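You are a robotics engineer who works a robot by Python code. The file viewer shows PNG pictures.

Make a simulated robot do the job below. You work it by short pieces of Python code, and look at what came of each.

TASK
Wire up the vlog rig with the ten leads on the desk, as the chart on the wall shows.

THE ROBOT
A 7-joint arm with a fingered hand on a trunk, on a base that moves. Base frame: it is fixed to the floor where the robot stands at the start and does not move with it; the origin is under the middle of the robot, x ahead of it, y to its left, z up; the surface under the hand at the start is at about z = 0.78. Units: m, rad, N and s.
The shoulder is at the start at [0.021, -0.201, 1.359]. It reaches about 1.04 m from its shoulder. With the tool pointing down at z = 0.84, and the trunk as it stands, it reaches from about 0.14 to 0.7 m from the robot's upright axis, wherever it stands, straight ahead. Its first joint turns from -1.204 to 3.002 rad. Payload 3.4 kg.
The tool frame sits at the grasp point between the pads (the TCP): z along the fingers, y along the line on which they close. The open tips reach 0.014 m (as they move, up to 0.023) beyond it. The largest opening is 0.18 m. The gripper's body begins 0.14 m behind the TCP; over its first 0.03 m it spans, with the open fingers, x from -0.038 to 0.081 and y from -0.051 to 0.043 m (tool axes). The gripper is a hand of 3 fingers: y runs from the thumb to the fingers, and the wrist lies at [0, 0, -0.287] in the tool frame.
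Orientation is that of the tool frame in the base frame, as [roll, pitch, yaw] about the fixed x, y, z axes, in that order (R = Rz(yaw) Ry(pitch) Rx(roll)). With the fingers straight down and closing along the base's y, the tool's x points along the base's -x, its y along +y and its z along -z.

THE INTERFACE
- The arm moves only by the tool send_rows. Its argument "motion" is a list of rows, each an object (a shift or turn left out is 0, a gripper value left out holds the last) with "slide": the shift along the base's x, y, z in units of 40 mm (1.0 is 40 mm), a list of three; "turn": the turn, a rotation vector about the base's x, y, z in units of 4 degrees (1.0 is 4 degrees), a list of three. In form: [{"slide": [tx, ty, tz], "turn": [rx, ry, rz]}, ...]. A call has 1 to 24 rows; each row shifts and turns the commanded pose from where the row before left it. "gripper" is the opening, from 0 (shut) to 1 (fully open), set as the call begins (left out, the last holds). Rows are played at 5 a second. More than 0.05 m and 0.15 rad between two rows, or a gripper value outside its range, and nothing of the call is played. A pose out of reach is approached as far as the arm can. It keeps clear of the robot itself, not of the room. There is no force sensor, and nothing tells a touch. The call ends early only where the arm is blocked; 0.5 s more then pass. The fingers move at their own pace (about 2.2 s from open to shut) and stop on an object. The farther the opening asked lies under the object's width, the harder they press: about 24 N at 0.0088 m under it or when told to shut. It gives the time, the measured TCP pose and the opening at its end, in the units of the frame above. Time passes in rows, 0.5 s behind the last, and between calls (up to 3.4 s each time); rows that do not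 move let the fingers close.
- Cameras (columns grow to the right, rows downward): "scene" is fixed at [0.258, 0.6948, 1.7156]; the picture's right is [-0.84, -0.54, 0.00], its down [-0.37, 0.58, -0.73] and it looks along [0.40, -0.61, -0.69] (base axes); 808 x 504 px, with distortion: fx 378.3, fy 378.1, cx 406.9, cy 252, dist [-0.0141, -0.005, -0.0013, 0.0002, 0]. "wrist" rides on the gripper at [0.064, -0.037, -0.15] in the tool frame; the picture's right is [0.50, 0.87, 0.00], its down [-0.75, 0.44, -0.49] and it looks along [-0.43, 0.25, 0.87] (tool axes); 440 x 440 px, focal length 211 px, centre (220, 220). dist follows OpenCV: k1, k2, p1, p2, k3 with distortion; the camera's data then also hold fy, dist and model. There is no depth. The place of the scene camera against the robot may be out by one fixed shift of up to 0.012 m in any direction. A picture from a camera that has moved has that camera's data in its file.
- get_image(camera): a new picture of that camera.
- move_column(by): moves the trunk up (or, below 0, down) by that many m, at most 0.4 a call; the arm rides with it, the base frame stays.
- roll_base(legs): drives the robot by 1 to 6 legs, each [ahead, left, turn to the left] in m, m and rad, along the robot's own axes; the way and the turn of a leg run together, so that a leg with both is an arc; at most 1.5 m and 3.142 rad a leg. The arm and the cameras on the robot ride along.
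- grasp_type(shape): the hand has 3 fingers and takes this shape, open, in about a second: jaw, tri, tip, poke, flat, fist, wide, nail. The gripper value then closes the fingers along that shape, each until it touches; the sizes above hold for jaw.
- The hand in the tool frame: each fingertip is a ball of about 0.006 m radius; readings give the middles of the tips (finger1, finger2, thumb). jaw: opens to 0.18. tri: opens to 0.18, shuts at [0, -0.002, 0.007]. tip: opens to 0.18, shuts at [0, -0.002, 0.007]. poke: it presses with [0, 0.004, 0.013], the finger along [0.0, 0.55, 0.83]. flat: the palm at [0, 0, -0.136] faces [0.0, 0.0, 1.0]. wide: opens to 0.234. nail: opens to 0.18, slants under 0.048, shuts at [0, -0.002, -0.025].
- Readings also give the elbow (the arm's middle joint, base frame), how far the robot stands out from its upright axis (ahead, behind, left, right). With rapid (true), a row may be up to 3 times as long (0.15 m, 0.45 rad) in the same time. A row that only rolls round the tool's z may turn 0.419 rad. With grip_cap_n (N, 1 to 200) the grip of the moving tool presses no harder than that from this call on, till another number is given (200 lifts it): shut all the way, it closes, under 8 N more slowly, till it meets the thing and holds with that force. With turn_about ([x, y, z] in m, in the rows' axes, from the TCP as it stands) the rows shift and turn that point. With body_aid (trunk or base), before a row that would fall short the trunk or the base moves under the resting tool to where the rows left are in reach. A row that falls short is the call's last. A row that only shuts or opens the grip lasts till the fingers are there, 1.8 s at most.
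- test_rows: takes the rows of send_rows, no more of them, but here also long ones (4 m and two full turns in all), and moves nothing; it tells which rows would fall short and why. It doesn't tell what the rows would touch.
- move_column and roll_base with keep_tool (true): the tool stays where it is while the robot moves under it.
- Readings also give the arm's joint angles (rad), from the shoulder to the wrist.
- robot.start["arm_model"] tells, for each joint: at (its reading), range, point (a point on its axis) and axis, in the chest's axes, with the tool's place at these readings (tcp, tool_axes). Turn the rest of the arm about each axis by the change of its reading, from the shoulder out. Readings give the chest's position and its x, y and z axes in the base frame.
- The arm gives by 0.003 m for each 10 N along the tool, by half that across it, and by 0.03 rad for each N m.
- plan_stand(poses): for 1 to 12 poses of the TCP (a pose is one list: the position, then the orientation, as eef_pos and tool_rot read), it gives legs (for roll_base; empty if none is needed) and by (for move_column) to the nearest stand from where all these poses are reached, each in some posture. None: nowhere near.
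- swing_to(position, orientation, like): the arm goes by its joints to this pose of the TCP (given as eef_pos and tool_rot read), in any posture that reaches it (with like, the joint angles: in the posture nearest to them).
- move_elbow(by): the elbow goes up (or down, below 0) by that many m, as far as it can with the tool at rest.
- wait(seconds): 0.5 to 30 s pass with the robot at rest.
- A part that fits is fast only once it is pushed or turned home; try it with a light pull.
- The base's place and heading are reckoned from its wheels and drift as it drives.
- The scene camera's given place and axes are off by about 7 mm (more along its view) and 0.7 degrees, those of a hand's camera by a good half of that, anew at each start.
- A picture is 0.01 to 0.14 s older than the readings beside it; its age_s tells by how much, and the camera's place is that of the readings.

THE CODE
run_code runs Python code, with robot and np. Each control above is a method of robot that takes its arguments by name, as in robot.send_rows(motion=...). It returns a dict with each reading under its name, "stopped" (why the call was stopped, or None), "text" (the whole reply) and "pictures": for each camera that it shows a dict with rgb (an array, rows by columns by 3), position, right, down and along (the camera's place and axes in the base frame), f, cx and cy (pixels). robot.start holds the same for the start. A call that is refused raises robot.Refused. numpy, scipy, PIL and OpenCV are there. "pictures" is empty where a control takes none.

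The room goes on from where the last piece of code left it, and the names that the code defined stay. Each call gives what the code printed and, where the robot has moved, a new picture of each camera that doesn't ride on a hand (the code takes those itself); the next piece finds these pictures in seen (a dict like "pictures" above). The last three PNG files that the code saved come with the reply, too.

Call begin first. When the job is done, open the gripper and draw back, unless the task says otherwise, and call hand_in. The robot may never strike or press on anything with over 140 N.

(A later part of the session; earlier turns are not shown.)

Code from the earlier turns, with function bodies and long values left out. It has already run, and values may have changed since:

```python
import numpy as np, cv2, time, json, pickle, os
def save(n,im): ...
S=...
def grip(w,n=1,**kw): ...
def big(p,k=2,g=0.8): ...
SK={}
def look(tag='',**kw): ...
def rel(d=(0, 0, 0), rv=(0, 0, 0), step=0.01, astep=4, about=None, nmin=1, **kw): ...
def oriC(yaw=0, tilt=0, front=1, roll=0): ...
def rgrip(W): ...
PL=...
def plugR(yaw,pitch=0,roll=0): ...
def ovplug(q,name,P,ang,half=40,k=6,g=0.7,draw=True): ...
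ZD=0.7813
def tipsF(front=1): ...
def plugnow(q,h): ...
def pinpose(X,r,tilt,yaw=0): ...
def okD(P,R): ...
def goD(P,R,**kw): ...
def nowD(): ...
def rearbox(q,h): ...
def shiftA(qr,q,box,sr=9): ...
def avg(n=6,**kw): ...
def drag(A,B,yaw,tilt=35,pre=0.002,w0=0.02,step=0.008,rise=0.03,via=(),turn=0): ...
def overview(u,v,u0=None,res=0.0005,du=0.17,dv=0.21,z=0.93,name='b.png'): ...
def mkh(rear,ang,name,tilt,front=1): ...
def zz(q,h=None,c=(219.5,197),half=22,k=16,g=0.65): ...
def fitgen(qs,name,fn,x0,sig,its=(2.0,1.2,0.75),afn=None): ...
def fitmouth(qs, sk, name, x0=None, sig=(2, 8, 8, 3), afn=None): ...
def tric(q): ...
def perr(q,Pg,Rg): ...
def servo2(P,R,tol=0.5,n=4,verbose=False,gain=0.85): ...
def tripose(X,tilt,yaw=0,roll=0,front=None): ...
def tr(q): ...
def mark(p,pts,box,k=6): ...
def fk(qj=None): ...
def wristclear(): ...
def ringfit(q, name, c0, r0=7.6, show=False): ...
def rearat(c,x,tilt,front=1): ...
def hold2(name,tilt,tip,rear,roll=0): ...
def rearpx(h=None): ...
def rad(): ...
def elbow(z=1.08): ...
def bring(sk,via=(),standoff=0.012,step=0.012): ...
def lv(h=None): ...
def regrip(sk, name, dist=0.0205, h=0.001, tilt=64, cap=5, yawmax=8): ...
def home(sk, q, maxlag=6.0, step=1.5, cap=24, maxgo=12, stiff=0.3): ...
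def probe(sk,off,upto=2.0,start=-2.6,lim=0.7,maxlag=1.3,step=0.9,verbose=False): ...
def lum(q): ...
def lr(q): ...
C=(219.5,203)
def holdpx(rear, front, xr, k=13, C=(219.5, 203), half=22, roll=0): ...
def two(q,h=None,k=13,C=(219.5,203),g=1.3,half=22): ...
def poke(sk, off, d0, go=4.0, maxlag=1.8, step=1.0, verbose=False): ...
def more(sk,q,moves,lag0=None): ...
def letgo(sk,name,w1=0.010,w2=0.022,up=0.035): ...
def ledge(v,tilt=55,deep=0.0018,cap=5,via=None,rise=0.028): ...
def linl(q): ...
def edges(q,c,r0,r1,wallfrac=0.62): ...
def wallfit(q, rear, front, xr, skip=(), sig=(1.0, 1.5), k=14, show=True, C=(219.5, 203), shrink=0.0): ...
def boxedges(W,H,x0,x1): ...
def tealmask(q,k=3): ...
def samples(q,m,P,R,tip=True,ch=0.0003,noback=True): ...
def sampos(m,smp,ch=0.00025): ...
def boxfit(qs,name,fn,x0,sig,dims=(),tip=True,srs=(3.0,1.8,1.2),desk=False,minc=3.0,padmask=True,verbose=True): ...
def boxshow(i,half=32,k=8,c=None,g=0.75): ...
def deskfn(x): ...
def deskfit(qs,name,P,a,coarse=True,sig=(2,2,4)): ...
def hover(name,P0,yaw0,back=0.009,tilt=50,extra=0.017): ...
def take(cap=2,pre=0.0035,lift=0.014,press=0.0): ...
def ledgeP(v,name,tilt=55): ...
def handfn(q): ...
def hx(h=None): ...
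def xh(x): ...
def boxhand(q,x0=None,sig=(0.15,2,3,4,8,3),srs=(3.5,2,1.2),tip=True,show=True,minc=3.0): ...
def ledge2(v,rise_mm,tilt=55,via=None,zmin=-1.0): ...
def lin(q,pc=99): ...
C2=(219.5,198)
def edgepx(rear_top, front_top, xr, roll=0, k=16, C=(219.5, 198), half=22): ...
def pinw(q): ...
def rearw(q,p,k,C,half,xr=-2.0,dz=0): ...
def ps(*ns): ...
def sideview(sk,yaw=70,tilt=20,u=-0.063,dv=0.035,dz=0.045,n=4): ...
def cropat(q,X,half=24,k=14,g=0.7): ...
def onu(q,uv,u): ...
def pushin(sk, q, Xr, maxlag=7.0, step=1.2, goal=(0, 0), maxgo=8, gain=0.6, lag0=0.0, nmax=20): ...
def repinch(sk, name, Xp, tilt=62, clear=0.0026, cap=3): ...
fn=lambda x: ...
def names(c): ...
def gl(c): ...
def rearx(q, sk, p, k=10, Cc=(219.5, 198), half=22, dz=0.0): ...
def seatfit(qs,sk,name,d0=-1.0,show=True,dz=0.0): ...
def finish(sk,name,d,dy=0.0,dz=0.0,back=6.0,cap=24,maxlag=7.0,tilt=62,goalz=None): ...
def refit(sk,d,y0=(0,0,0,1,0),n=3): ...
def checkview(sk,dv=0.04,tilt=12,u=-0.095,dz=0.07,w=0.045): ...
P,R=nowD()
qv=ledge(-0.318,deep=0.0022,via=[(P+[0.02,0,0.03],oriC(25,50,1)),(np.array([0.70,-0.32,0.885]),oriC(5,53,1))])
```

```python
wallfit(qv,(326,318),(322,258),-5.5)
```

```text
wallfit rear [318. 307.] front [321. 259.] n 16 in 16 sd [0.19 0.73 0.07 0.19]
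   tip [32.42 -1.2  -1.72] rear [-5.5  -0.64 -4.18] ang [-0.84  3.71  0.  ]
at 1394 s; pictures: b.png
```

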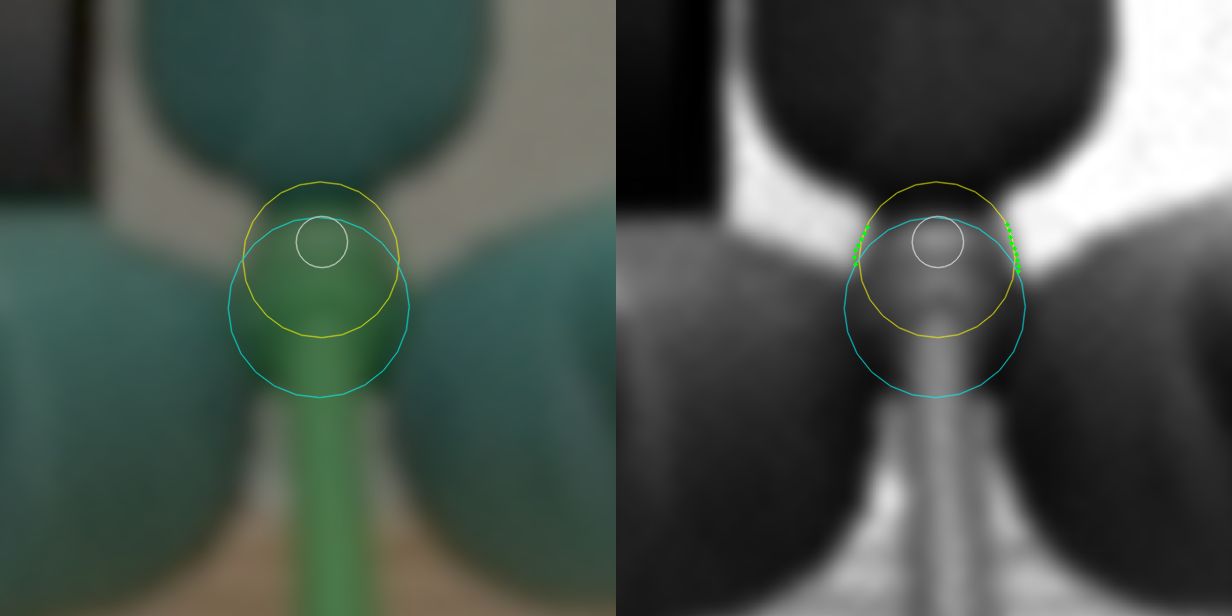

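```python
holdpx((320,320),(321,259),-5.5,k=14)
sk='mix.OUT';P,R=nowD();elbow()
qv=bring(sk,via=[(np.array([0.785,P[1],P[2]]),R),(np.array([0.778,-0.31,0.85]),R)],standoff=0.008);print(wristclear(),shiftA(S.qw,qv,rearbox(S.qw,S.h),5))
S.lag=0;q,d=poke(sk,(0,0),-3.5,go=9.0,maxlag=1.8)
save('a.png',np.hstack([zz(qv,S.h,c=C,k=14),zz(q,S.h,c=C,k=14)]))
```

```text
tip [32.33 -1.2  -1.36] rear [-5.5  -0.73 -4.9 ] ang [-0.71  5.35 -0.  ]
  at [array([-7.5 ,  1.07,  1.31]), array([0.05, 0.  , 0.21])] [[-4.8, -8.4, 7.4], [10.3, 0.9, 6.0], [-5.3, 10.3, 6.6]] 0.0115
(90, 0.84) [-0.3322  0.3783  0.7524]
 poke (0, 0) -> [ 0.89  0.5  -0.61] lag 1.83 -2.7/0.4(0.0,-0.2) -2.7/1.4(0.0,-0.2) -0.6/0.3(0.3,-0.4) -0.6/1.3(1.1,-0.5) 0.8/0.9(1.2,-0.8) 0.9/1.8(1.1,-0.9)
at 1404 s; pictures: scene, a.png
```

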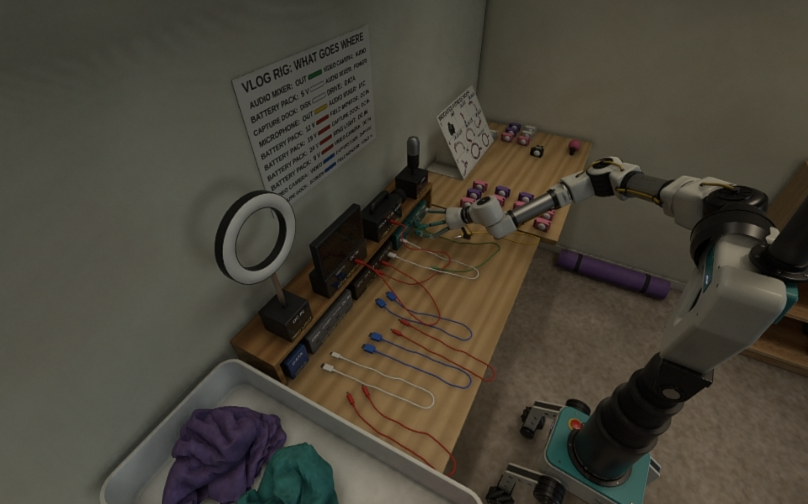

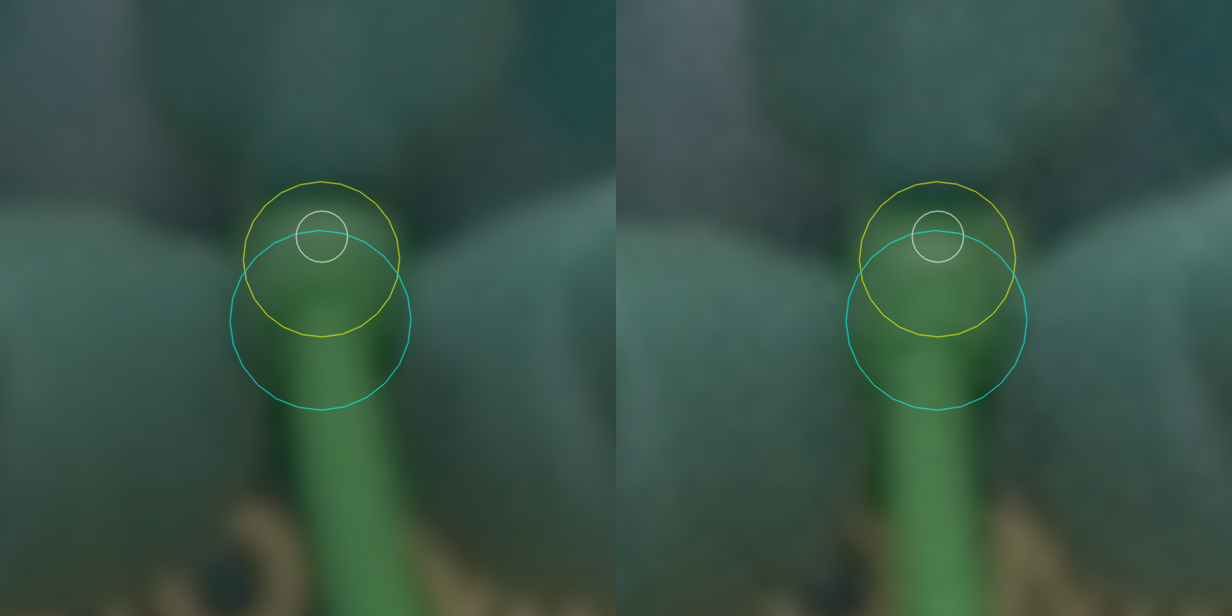

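```python
code='''
def search(sk,offs,base,d0=-3.5,go=9.0,gain=1.9,maxlag=1.8):
    out=[]
    for o in offs:
        q,d=poke(sk,o,d0,go=go,maxlag=maxlag);de=d-0.3*max(S.lag-1.0,0);out.append((o,round(de,2)))
        if de>base+gain: break
    print(out);return q,d
'''
open('lib15.py','a').write(code);exec(code)
q,d=search(sk,[(0,1.6),(0,-1.6),(1.6,0),(-1.6,0)],0.6)
save('a.png',np.hstack([zz(qv,S.h,c=C,k=14),zz(q,S.h,c=C,k=14)]));print(tipsF())
```

```text
poke (0, 1.6) -> [-0.34 -0.64  1.38] lag 2.04 -2.9/0.6(-0.1,0.0) -2.1/0.8(-0.9,-0.0) -1.3/0.9(-0.8,-0.1) -0.3/1.0(-1.8,-0.2) -0.3/2.0(-2.1,-0.7)
 poke (0, -1.6) -> [ 0.46  0.82 -1.35] lag 1.82 -3.3/0.6(-0.4,0.0) -2.7/1.0(-0.3,-0.4) -1.4/0.6(0.2,0.3) -1.1/1.4(0.2,0.1) -0.1/1.4(0.5,0.1) 0.5/1.8(0.4,-0.1)
 poke (1.6, 0) -> [ 4.71  1.37 -0.07] lag 2.60 -2.5/-0.2(0.2,-0.0) -1.7/-0.0(0.5,0.3) -1.4/0.8(-0.4,0.4) -0.1/0.4(-0.8,-0.2) 0.4/0.9(-0.4,0.0) 1.0/1.3(-0.2,-0.2) 2.7/0.6(-0.3,0.1) 3.5/0.8(-0.6,0.1) 3.6/1.8(-0.6,0.1) 4.5/1.8(-1.0,-0.2) 4.7/2.6(-1.0,-0.2)
[((0, 1.6), np.float64(-0.65)), ((0, -1.6), np.float64(0.22)), ((1.6, 0), np.float64(4.23))]
[[-4.7, -8.5, 6.8], [10.0, 0.1, 6.5], [-5.6, 8.9, 5.6]]
at 1423 s; pictures: scene, a.png
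```

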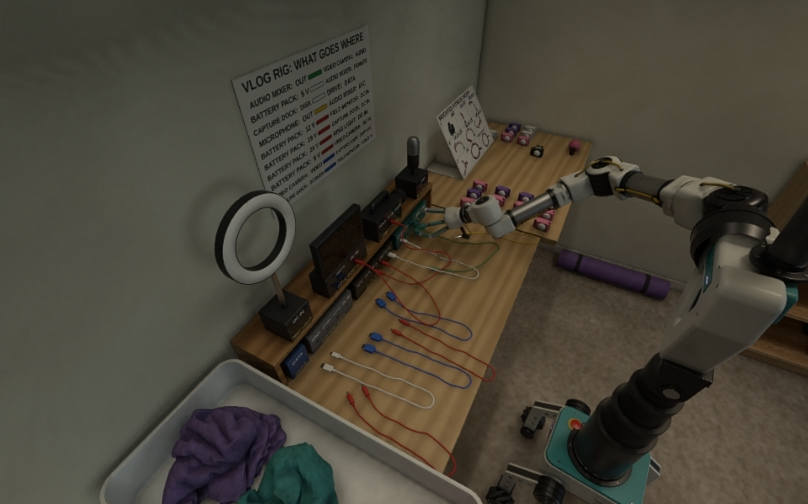

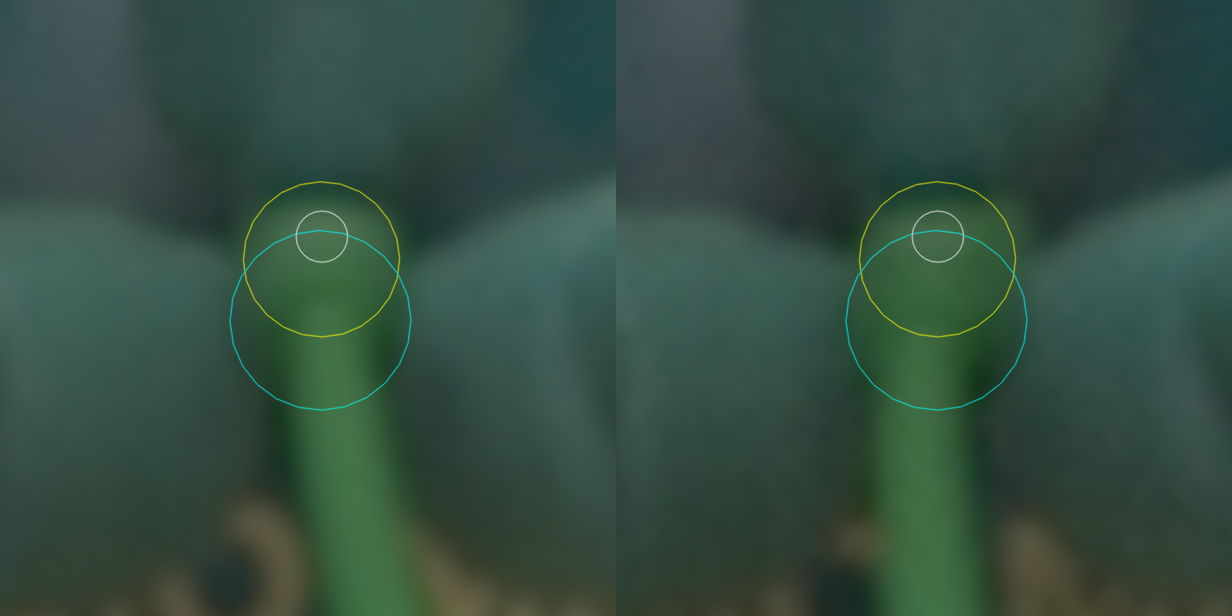

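```python
code='''
def zpx(p,k=14,Cc=(219.5,203),half=22):
    n=2*half*k;return np.array([Cc[0]-half+(n-1-p[0])/k,Cc[1]-half+(n-1-p[1])/k])
def rearW(q,p=None,**kw):
    Pp,ap=plugnow(q,S.h);X=Pp-plugR(*ap)[:,0]*PL[S.name]['L']
    return X if p is None else onu(q,zpx(p,**kw),X[0])
'''
open('lib15.py','a').write(code);exec(code)
lag0=S.lag;Xr=rearW(q,(310,324));print((Xr-SK[sk])*1000)
grip(0,n=3,grip_cap_n=16);q2=avg(3);print(tipsF(),S.r['width'],shiftA(q,q2,rearbox(q,S.h),5))
Xr=rearW(q2,(310,324))
q=pushin(sk,q2,Xr,maxlag=6.0,goal=(0.0,0.0),lag0=lag0-0.3,maxgo=11)
print(tipsF());tr(q);save('a.png',np.hstack([zz(q2,S.h,c=C,k=14),zz(q,S.h,c=C,k=14)]))
```

```text
[-33.2928   1.8496  -0.3171]
[[-3.8, -7.8, 6.1], [8.4, 0.4, 5.1], [-4.8, 8.3, 5.7]] 0.0125 [0.3763 0.1526 0.9597]
   rear [-32.33   1.83   0.98] lag 3.41 adv 0.09 [ 0.09 -0.    1.  ] 0.0117 9
   rear [-31.56   1.33   1.09] lag 3.84 adv 0.78 [-0.03 -0.13  0.99] 0.0117 7
   rear [-30.6    0.88   0.74] lag 4.08 adv 0.96 [-0.08 -0.29  0.97] 0.0118 8
   rear [-30.25   0.67   0.56] lag 4.93 adv 0.35 [-0.05 -0.45  0.96] 0.0118 8
   rear [-27.25   0.37   0.33] lag 3.13 adv 2.99 [-0.29 -0.34  0.95] 0.012 9
   SNAP
   rear [-26.28   0.37   0.22] lag 3.36 adv 0.98 [-0.28 -0.35  0.95] 0.0121 9
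   rear [-26.09   0.28   0.11] lag 4.36 adv 0.19 [-0.21 -0.58  0.95] 0.0121 9
[[-4.4, -8.1, 5.9], [9.7, -0.0, 5.3], [-4.8, 8.3, 5.7]]
  c [-14.7   0.8   1.7] [ 1.  -4.9  0.3] [[-4.4, -8.1, 5.9], [9.7, -0.0, 5.3], [-4.8, 8.3, 5.7]] 0.0121 9
at 1427 s; pictures: scene, a.png
```

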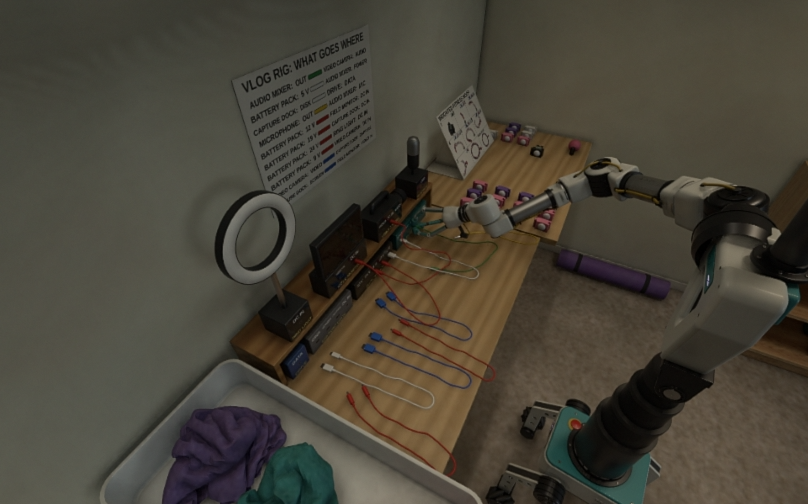

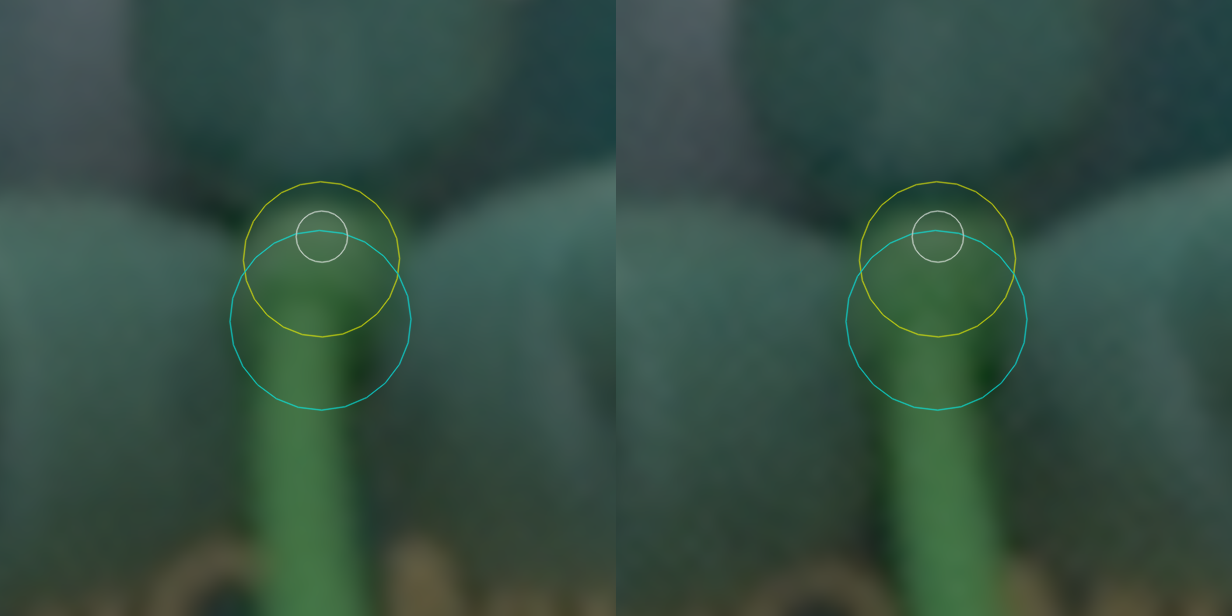

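```python
q=more(sk,q,[(1.0,0,0),(1.0,0,0)])
letgo(sk,'green',w1=0.007,w2=0.014,up=0.02)
qs1=sideview(sk,70,20)
save('a.png',np.hstack([cv2.resize(np.ascontiguousarray(big(qs1,2)[::-1,::-1]),(672,672)),cropat(qs1,SK[sk]+[-0.012,0,0])]))
save('b.png',ovplug(qs1,'green',SK[sk],np.zeros(3),28,12)[::-1,::-1])
```

```text
push [-14.58   0.84   1.68] lag 5.20 adv 0.16 [[-4.4, -8.1, 5.9], [9.7, -0.0, 5.3], [-4.8, 8.3, 5.7]] 9
   push [-14.49   0.91   1.74] lag 6.12 adv 0.09 [[-4.4, -8.1, 5.9], [8.7, 0.4, 5.1], [-4.8, 8.3, 5.7]] 9
at 1440 s; pictures: scene, a.png, b.png
```

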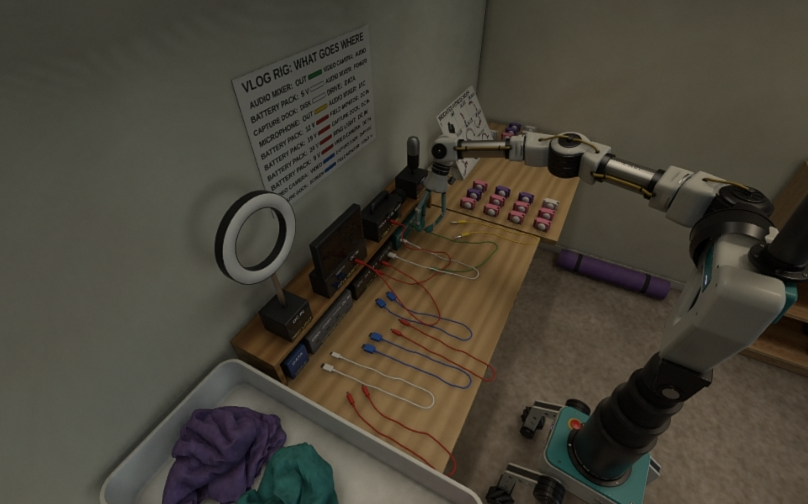

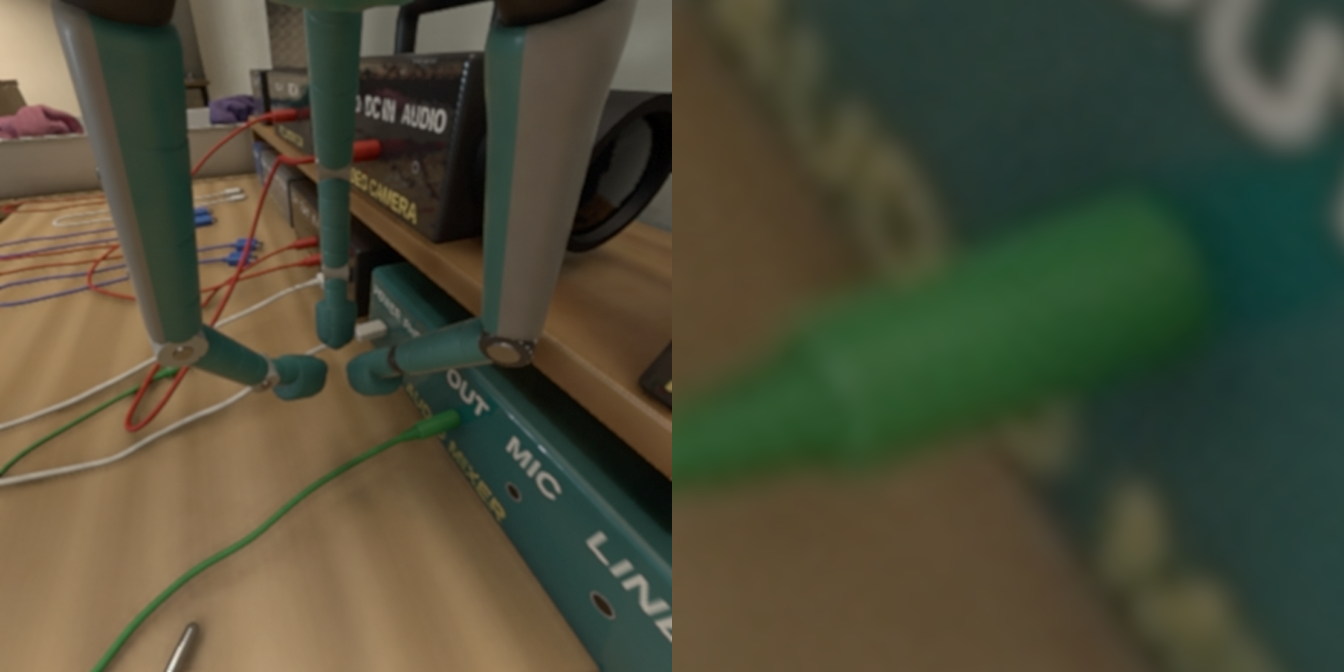

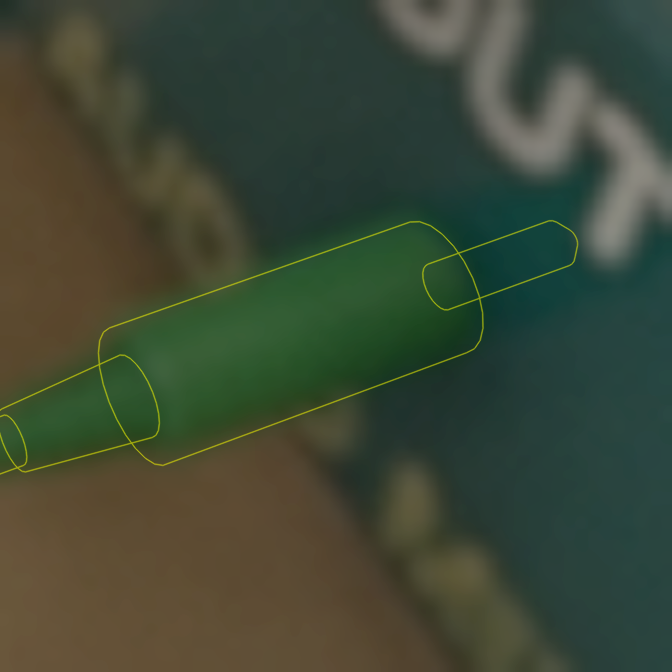

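```python
rel([-0.04,0,0.04],step=0.015)
overview(0.58,-0.25)
save('a.png',np.ascontiguousarray(big(S.q,2)[::-1,::-1]))
```

```text
at 1446 s; pictures: scene, b.png, a.png
```

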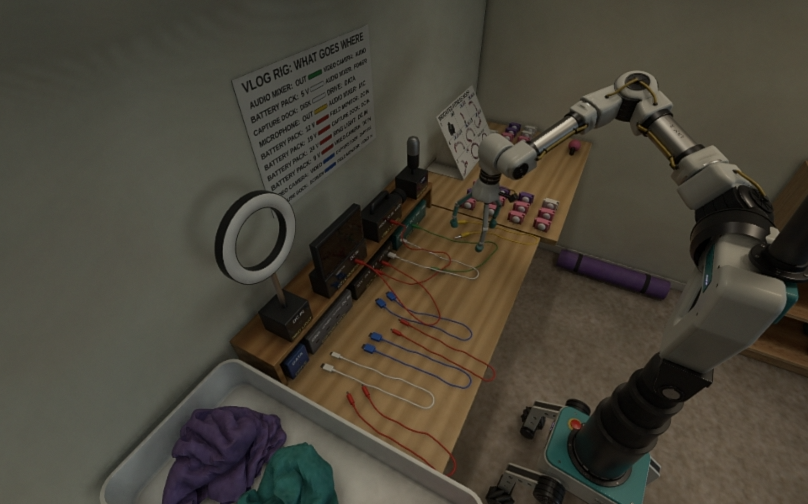

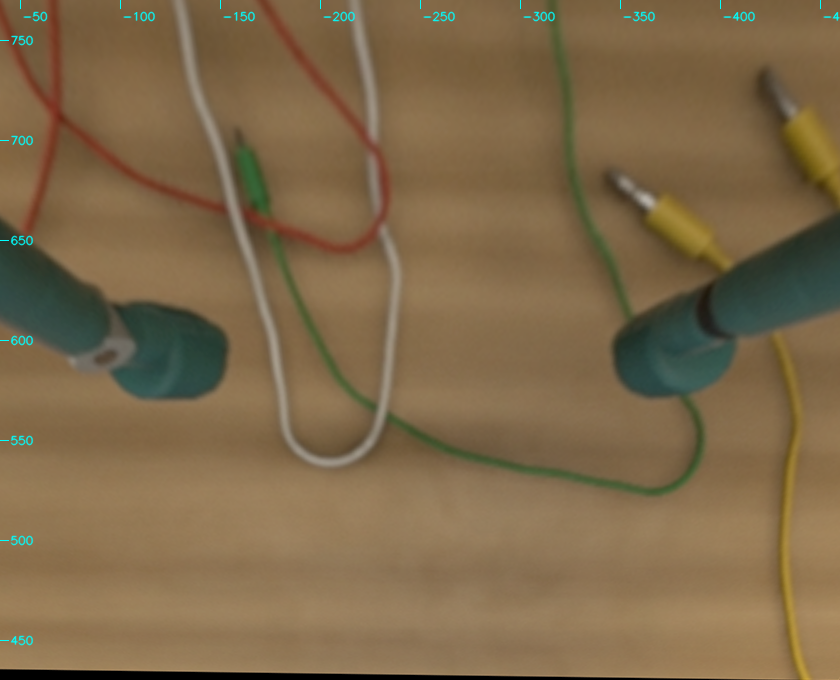

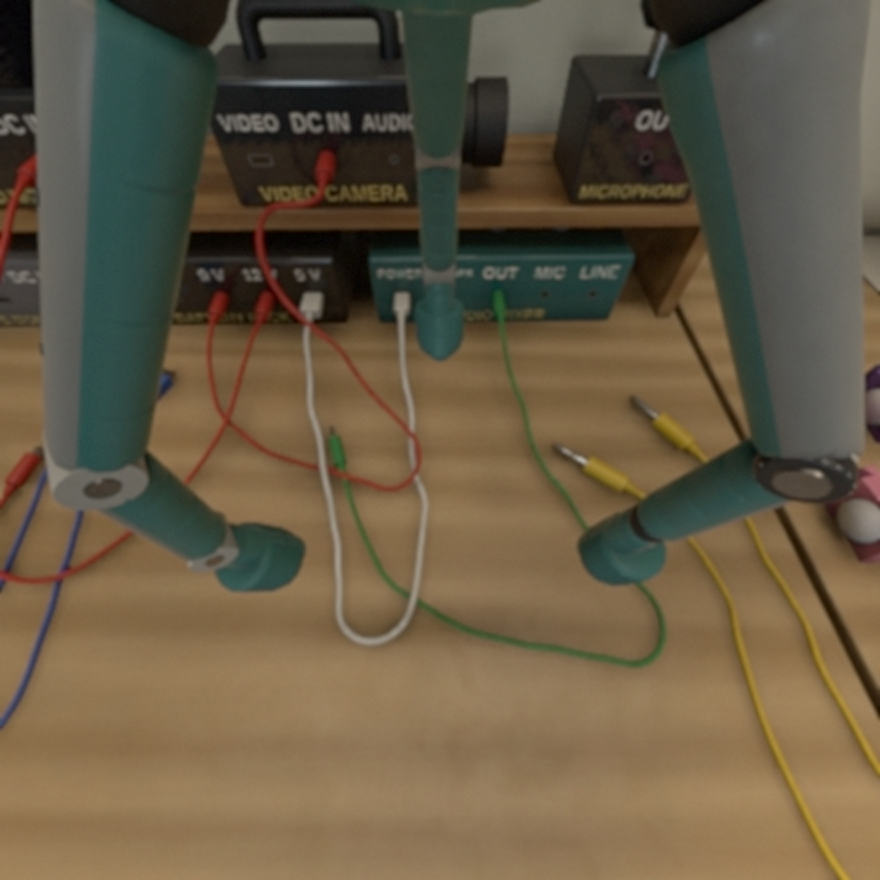

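```python
drag((0.546,-0.263),(0.478,-0.362),60,w0=0.016,tilt=28)
overview(0.54,-0.27)
```

```text
pressed [0.6 0.7 0.7] [[-1.7, -4.7, 7.8], [4.4, -0.8, 7.2], [-1.1, 2.6, 6.7]]
 end z 0.9
at 1466 s; pictures: scene, b.png
```

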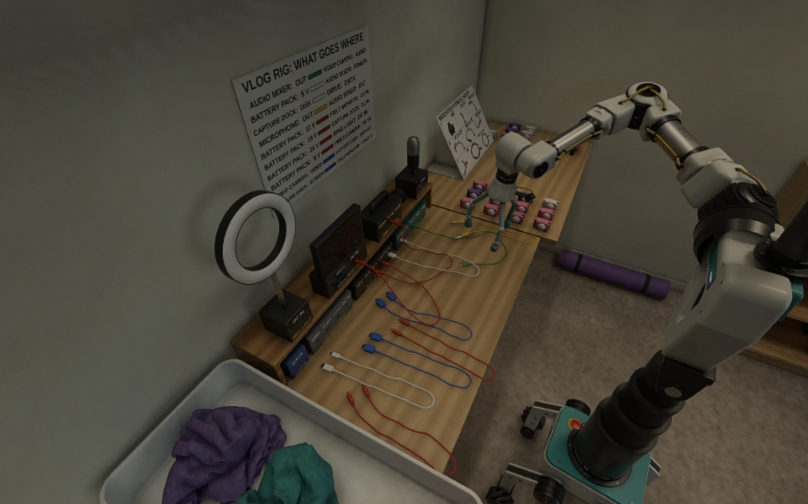

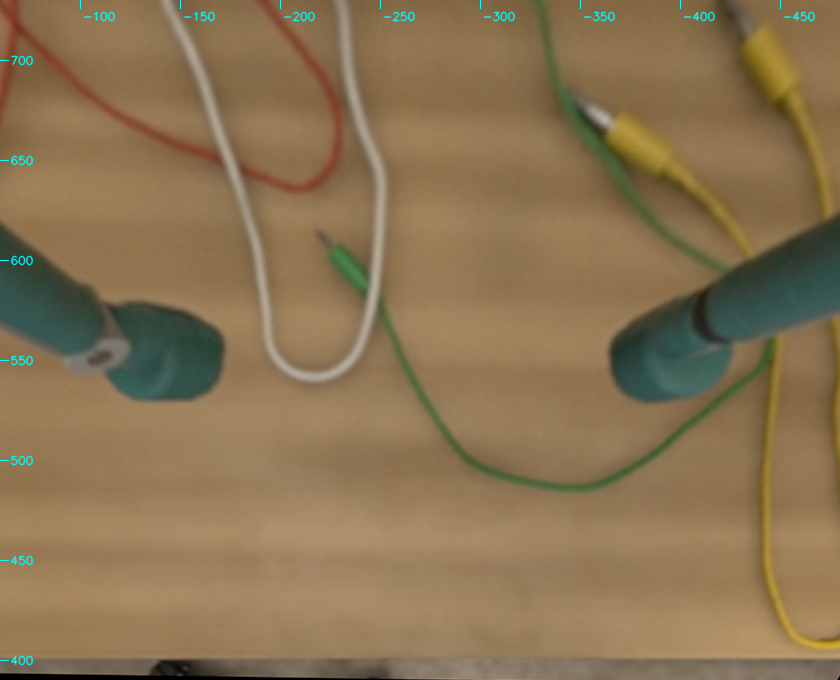

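```python
drag((0.540,-0.2668),(0.482,-0.318),28,w0=0.016,tilt=28)
overview(0.53,-0.29)
```

```text
pressed [ 0.7 -0.2  1. ] [[-1.5, -5.4, 6.3], [6.4, -1.4, 7.3], [-2.3, 2.4, 7.2]]
 end z -0.9
at 1487 s; pictures: scene, b.png
```

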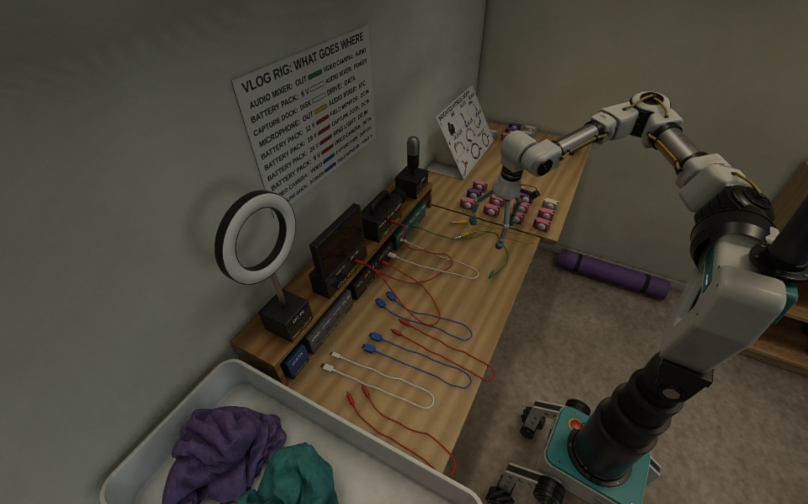

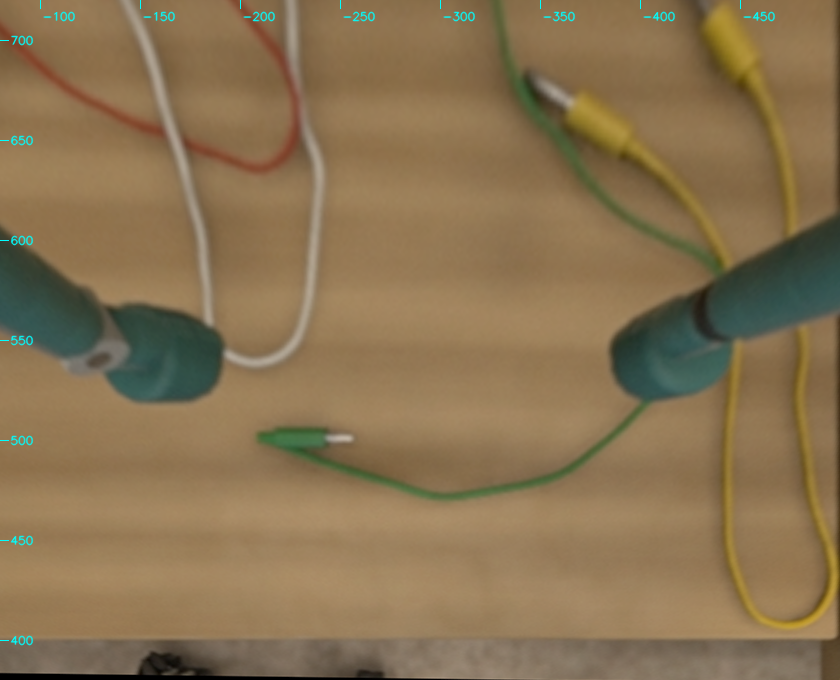

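```python
qa=S.q
grip(0.06,n=1,grip_cap_n=5)
goD(np.array([0.545,-0.235,0.84]),oriC(0,25,1));qb=avg(3)
X=np.array([0.50,-0.23,ZD+0.005])
save('a.png',np.hstack([cropat(qa,X,half=50,k=7),cropat(qb,X,half=70,k=5)]));save('b.png',np.ascontiguousarray(big(qb,2)[::-1,::-1]))
```

```text
at 1490 s; pictures: scene, a.png, b.png
```

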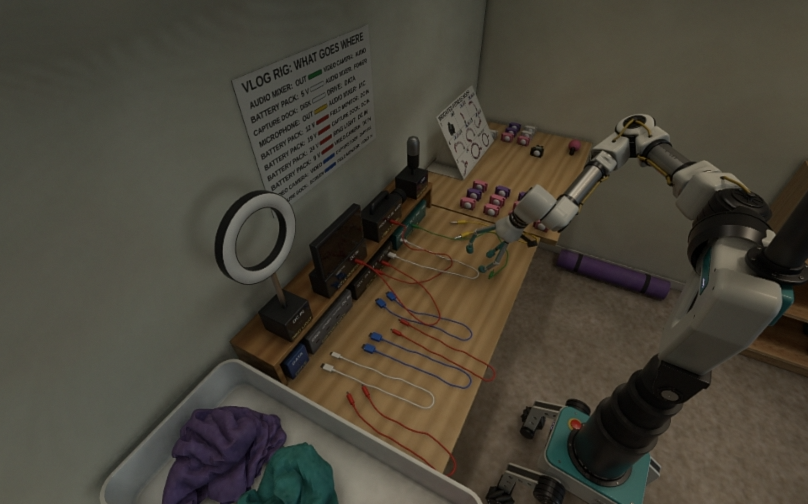

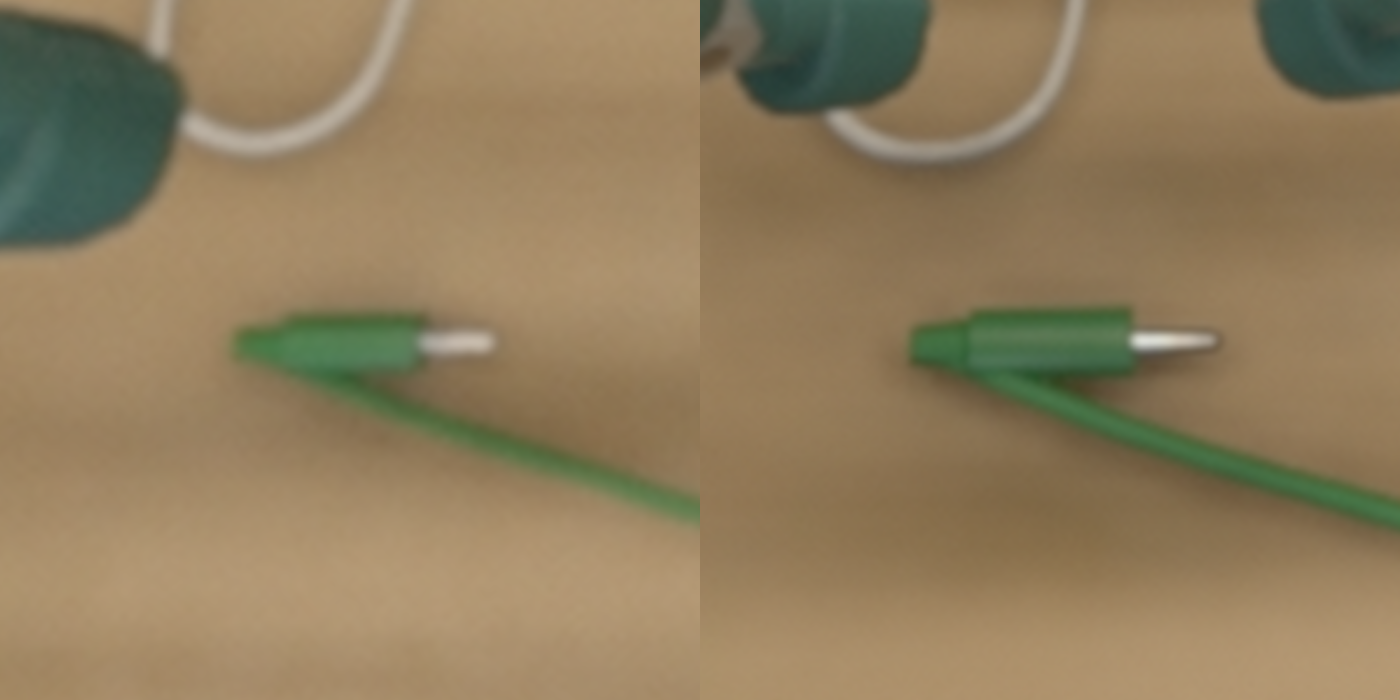

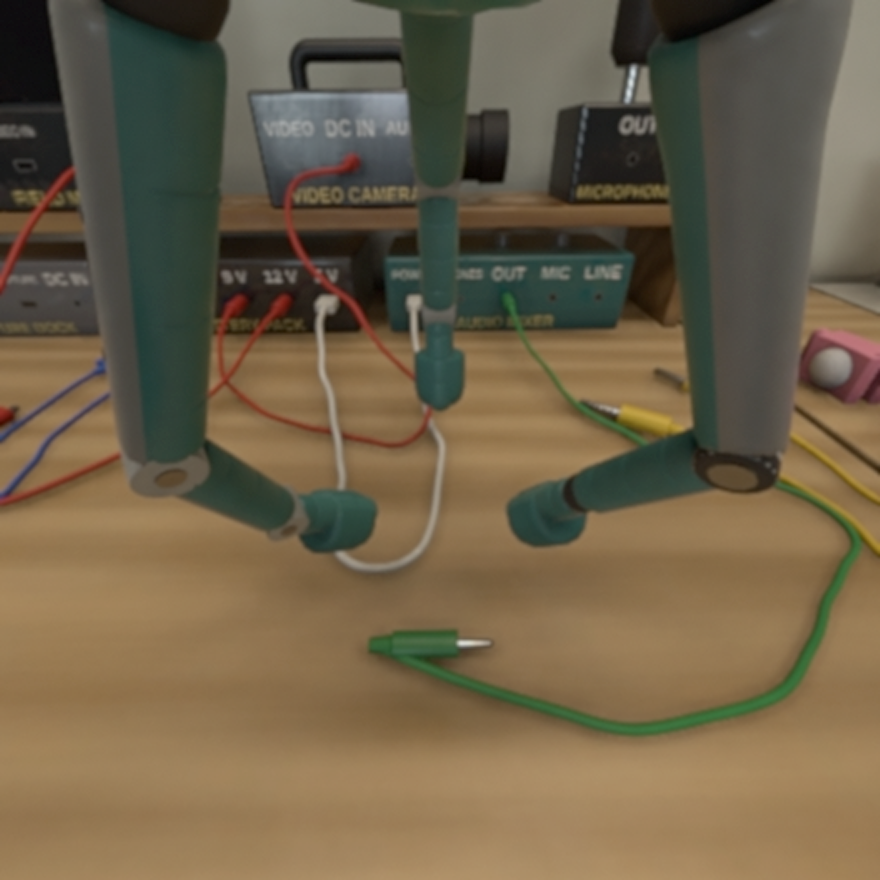

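```python
for yw in (20,40,60):
    print(yw,okD(*pinpose([0.485,-0.275,ZD+0.0073],rgrip(0.01),50,yw)))
drag((0.4775,-0.277),(0.447,-0.352),68,w0=0.016,tilt=22,step=0.005)
overview(0.52,-0.29)
```

```text
20 True
40 True
60 True
 pressed [ 0.5 -0.5  1.4] [[-2.6, -4.4, 6.9], [3.9, -1.5, 8.1], [-2.0, 3.5, 6.0]]
 end z 0.9
at 1512 s; pictures: scene, b.png
```

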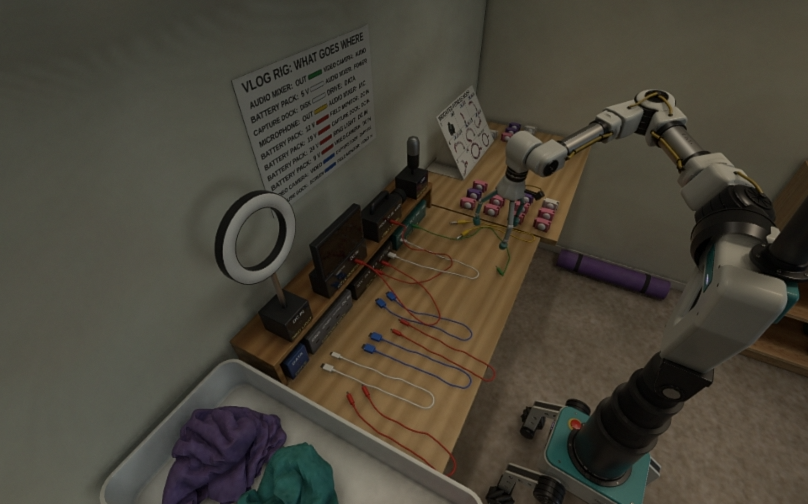

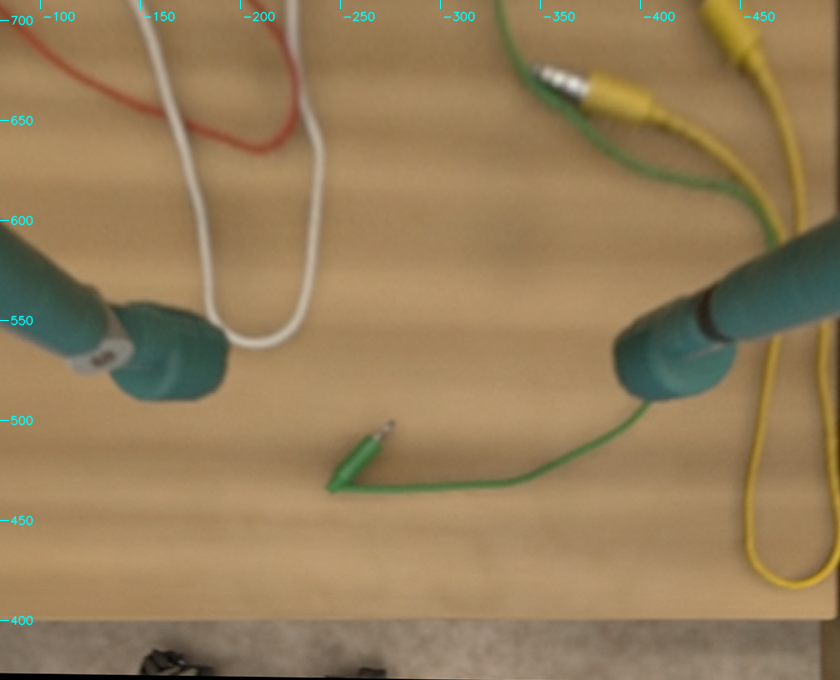

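```python
code='''
def sweep(pts,yaw=0,tilt=22,hb=0.0078,step=0.005,rise=0.03):
    grip(0.0,n=1,grip_cap_n=3);f=lambda p,dz=0:pinpose([p[0],p[1],ZD+hb+dz],0.005,tilt,yaw)
    goD(*f(pts[0],0.03));q=servo2(*f(pts[0],0.006),tol=0.8,n=2);rel([0,0,-0.006],step=0.003);q=servo2(*f(pts[0]),tol=0.8,n=1)
    for a,b in zip(pts[:-1],pts[1:]): rel([b[0]-a[0],b[1]-a[1],0],step=step)
    q=look();print(' end',perr(q,*f(pts[-1]))[0]);d=np.array(pts[-2])-np.array(pts[-1]);d*=0.004/np.linalg.norm(d);rel([d[0],d[1],0.002]);rel([0,0,rise])
'''
open('lib15.py','a').write(code);exec(code)
T0=np.array([0.466,-0.245]);arc=lambda a,r:tuple(T0+r*np.array([np.cos(np.radians(a)),np.sin(np.radians(a))]))
sweep([arc(-68,0.05),arc(-55,0.038),arc(-35,0.036),arc(-15,0.036),arc(5,0.036),arc(20,0.036)],yaw=-20)
overview(0.52,-0.29)
```

```text
end [ 0.07 -0.19  0.25]
at 1537 s; pictures: scene, b.png
```

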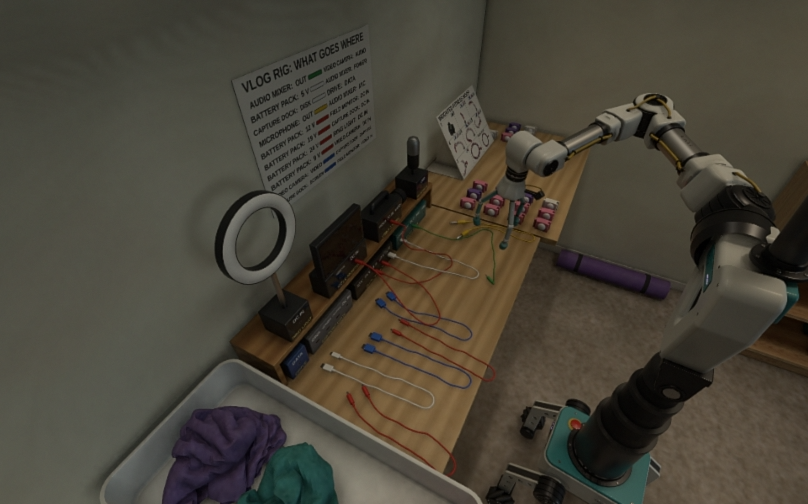

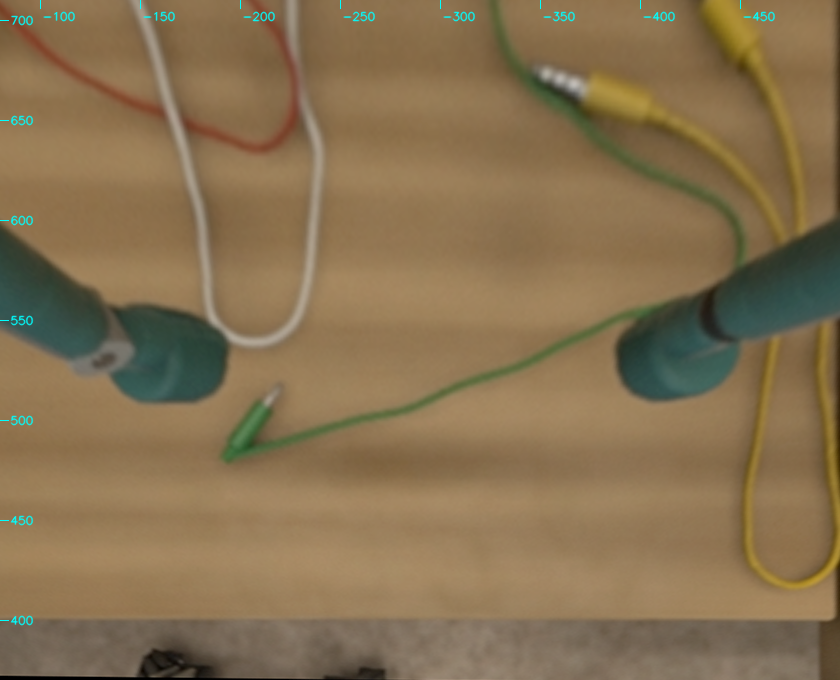

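```python
code='''
def pinch(Xp,yaw,name,tilt=35,cap=3,clear=0.003,pre=0.0035):
    m=PL[name];S.name=name;S.tilt=tilt;Pg,Rg=pinpose([Xp[0],Xp[1],ZD+0.0073],rgrip(m['W']),tilt,yaw);wg=2*rgrip(m['W'])-0.012;S.Pg=Pg
    grip(2*rgrip(m['W']+2*clear)-0.012,n=1,grip_cap_n=cap);goD(Pg+[0,0,0.025],Rg);servo2(Pg+[0,0,0.009],Rg,tol=0.6,n=2);rel([0,0,-0.007],step=0.004)
    servo2(Pg+[0,0,0.002],Rg,tol=0.6,n=1);rel([0,0,-pre]);qa=look();grip(max(wg-0.009,0),n=7,grip_cap_n=cap);qc=look()
    print(' shut',perr(qc,Pg,Rg)[0],tipsF(),S.r['width']);return qa,qc
'''
open('lib15.py','a').write(code);exec(code)
q1,q2=hover('green',(0.508,-0.2125),-33,back=0.018,tilt=35,extra=0.014)
```

```text
plug [ 506.  -212.4  786.3] [-34.9   0.    0. ]
at 1542 s; pictures: scene, a.png
```

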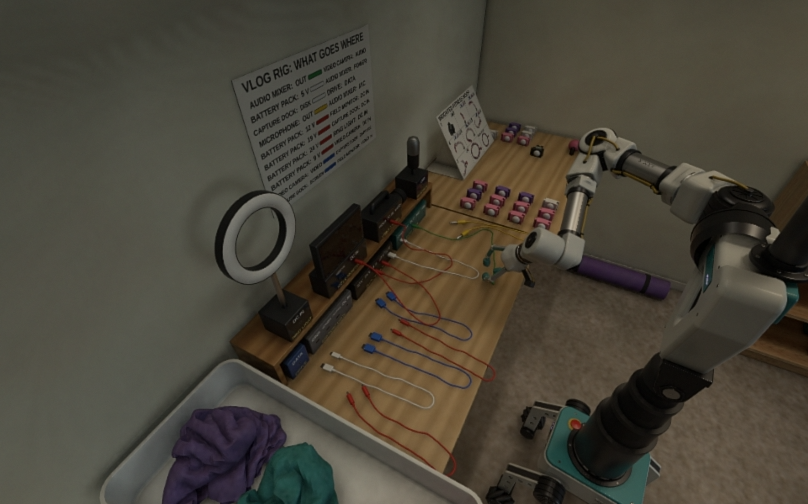

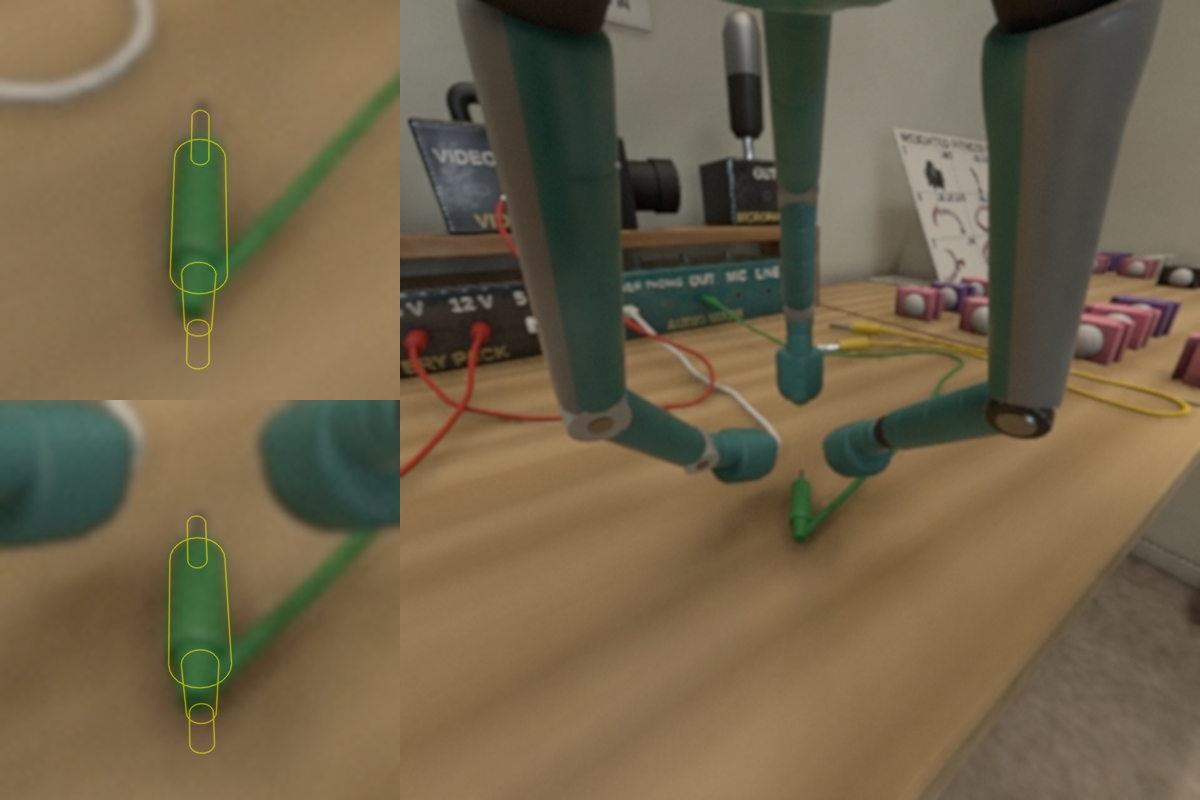

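```python
Pp,ap=S.plug;Xp=Pp-plugR(*ap)[:,0]*(0.026-0.0155)
qa,qc=pinch(Xp,-16,'green',tilt=38,cap=3,clear=0.0028)
save('a.png',np.hstack([zz(x,None,c=C2,k=8,half=42) for x in (qa,qc)]))
```

```text
shut [-1.13 -0.09  0.35] [[-3.3, -10.7, 7.8], [6.1, -0.8, 5.1], [-6.1, 10.8, 6.7]] 0.0114
at 1549 s; pictures: scene, a.png
```

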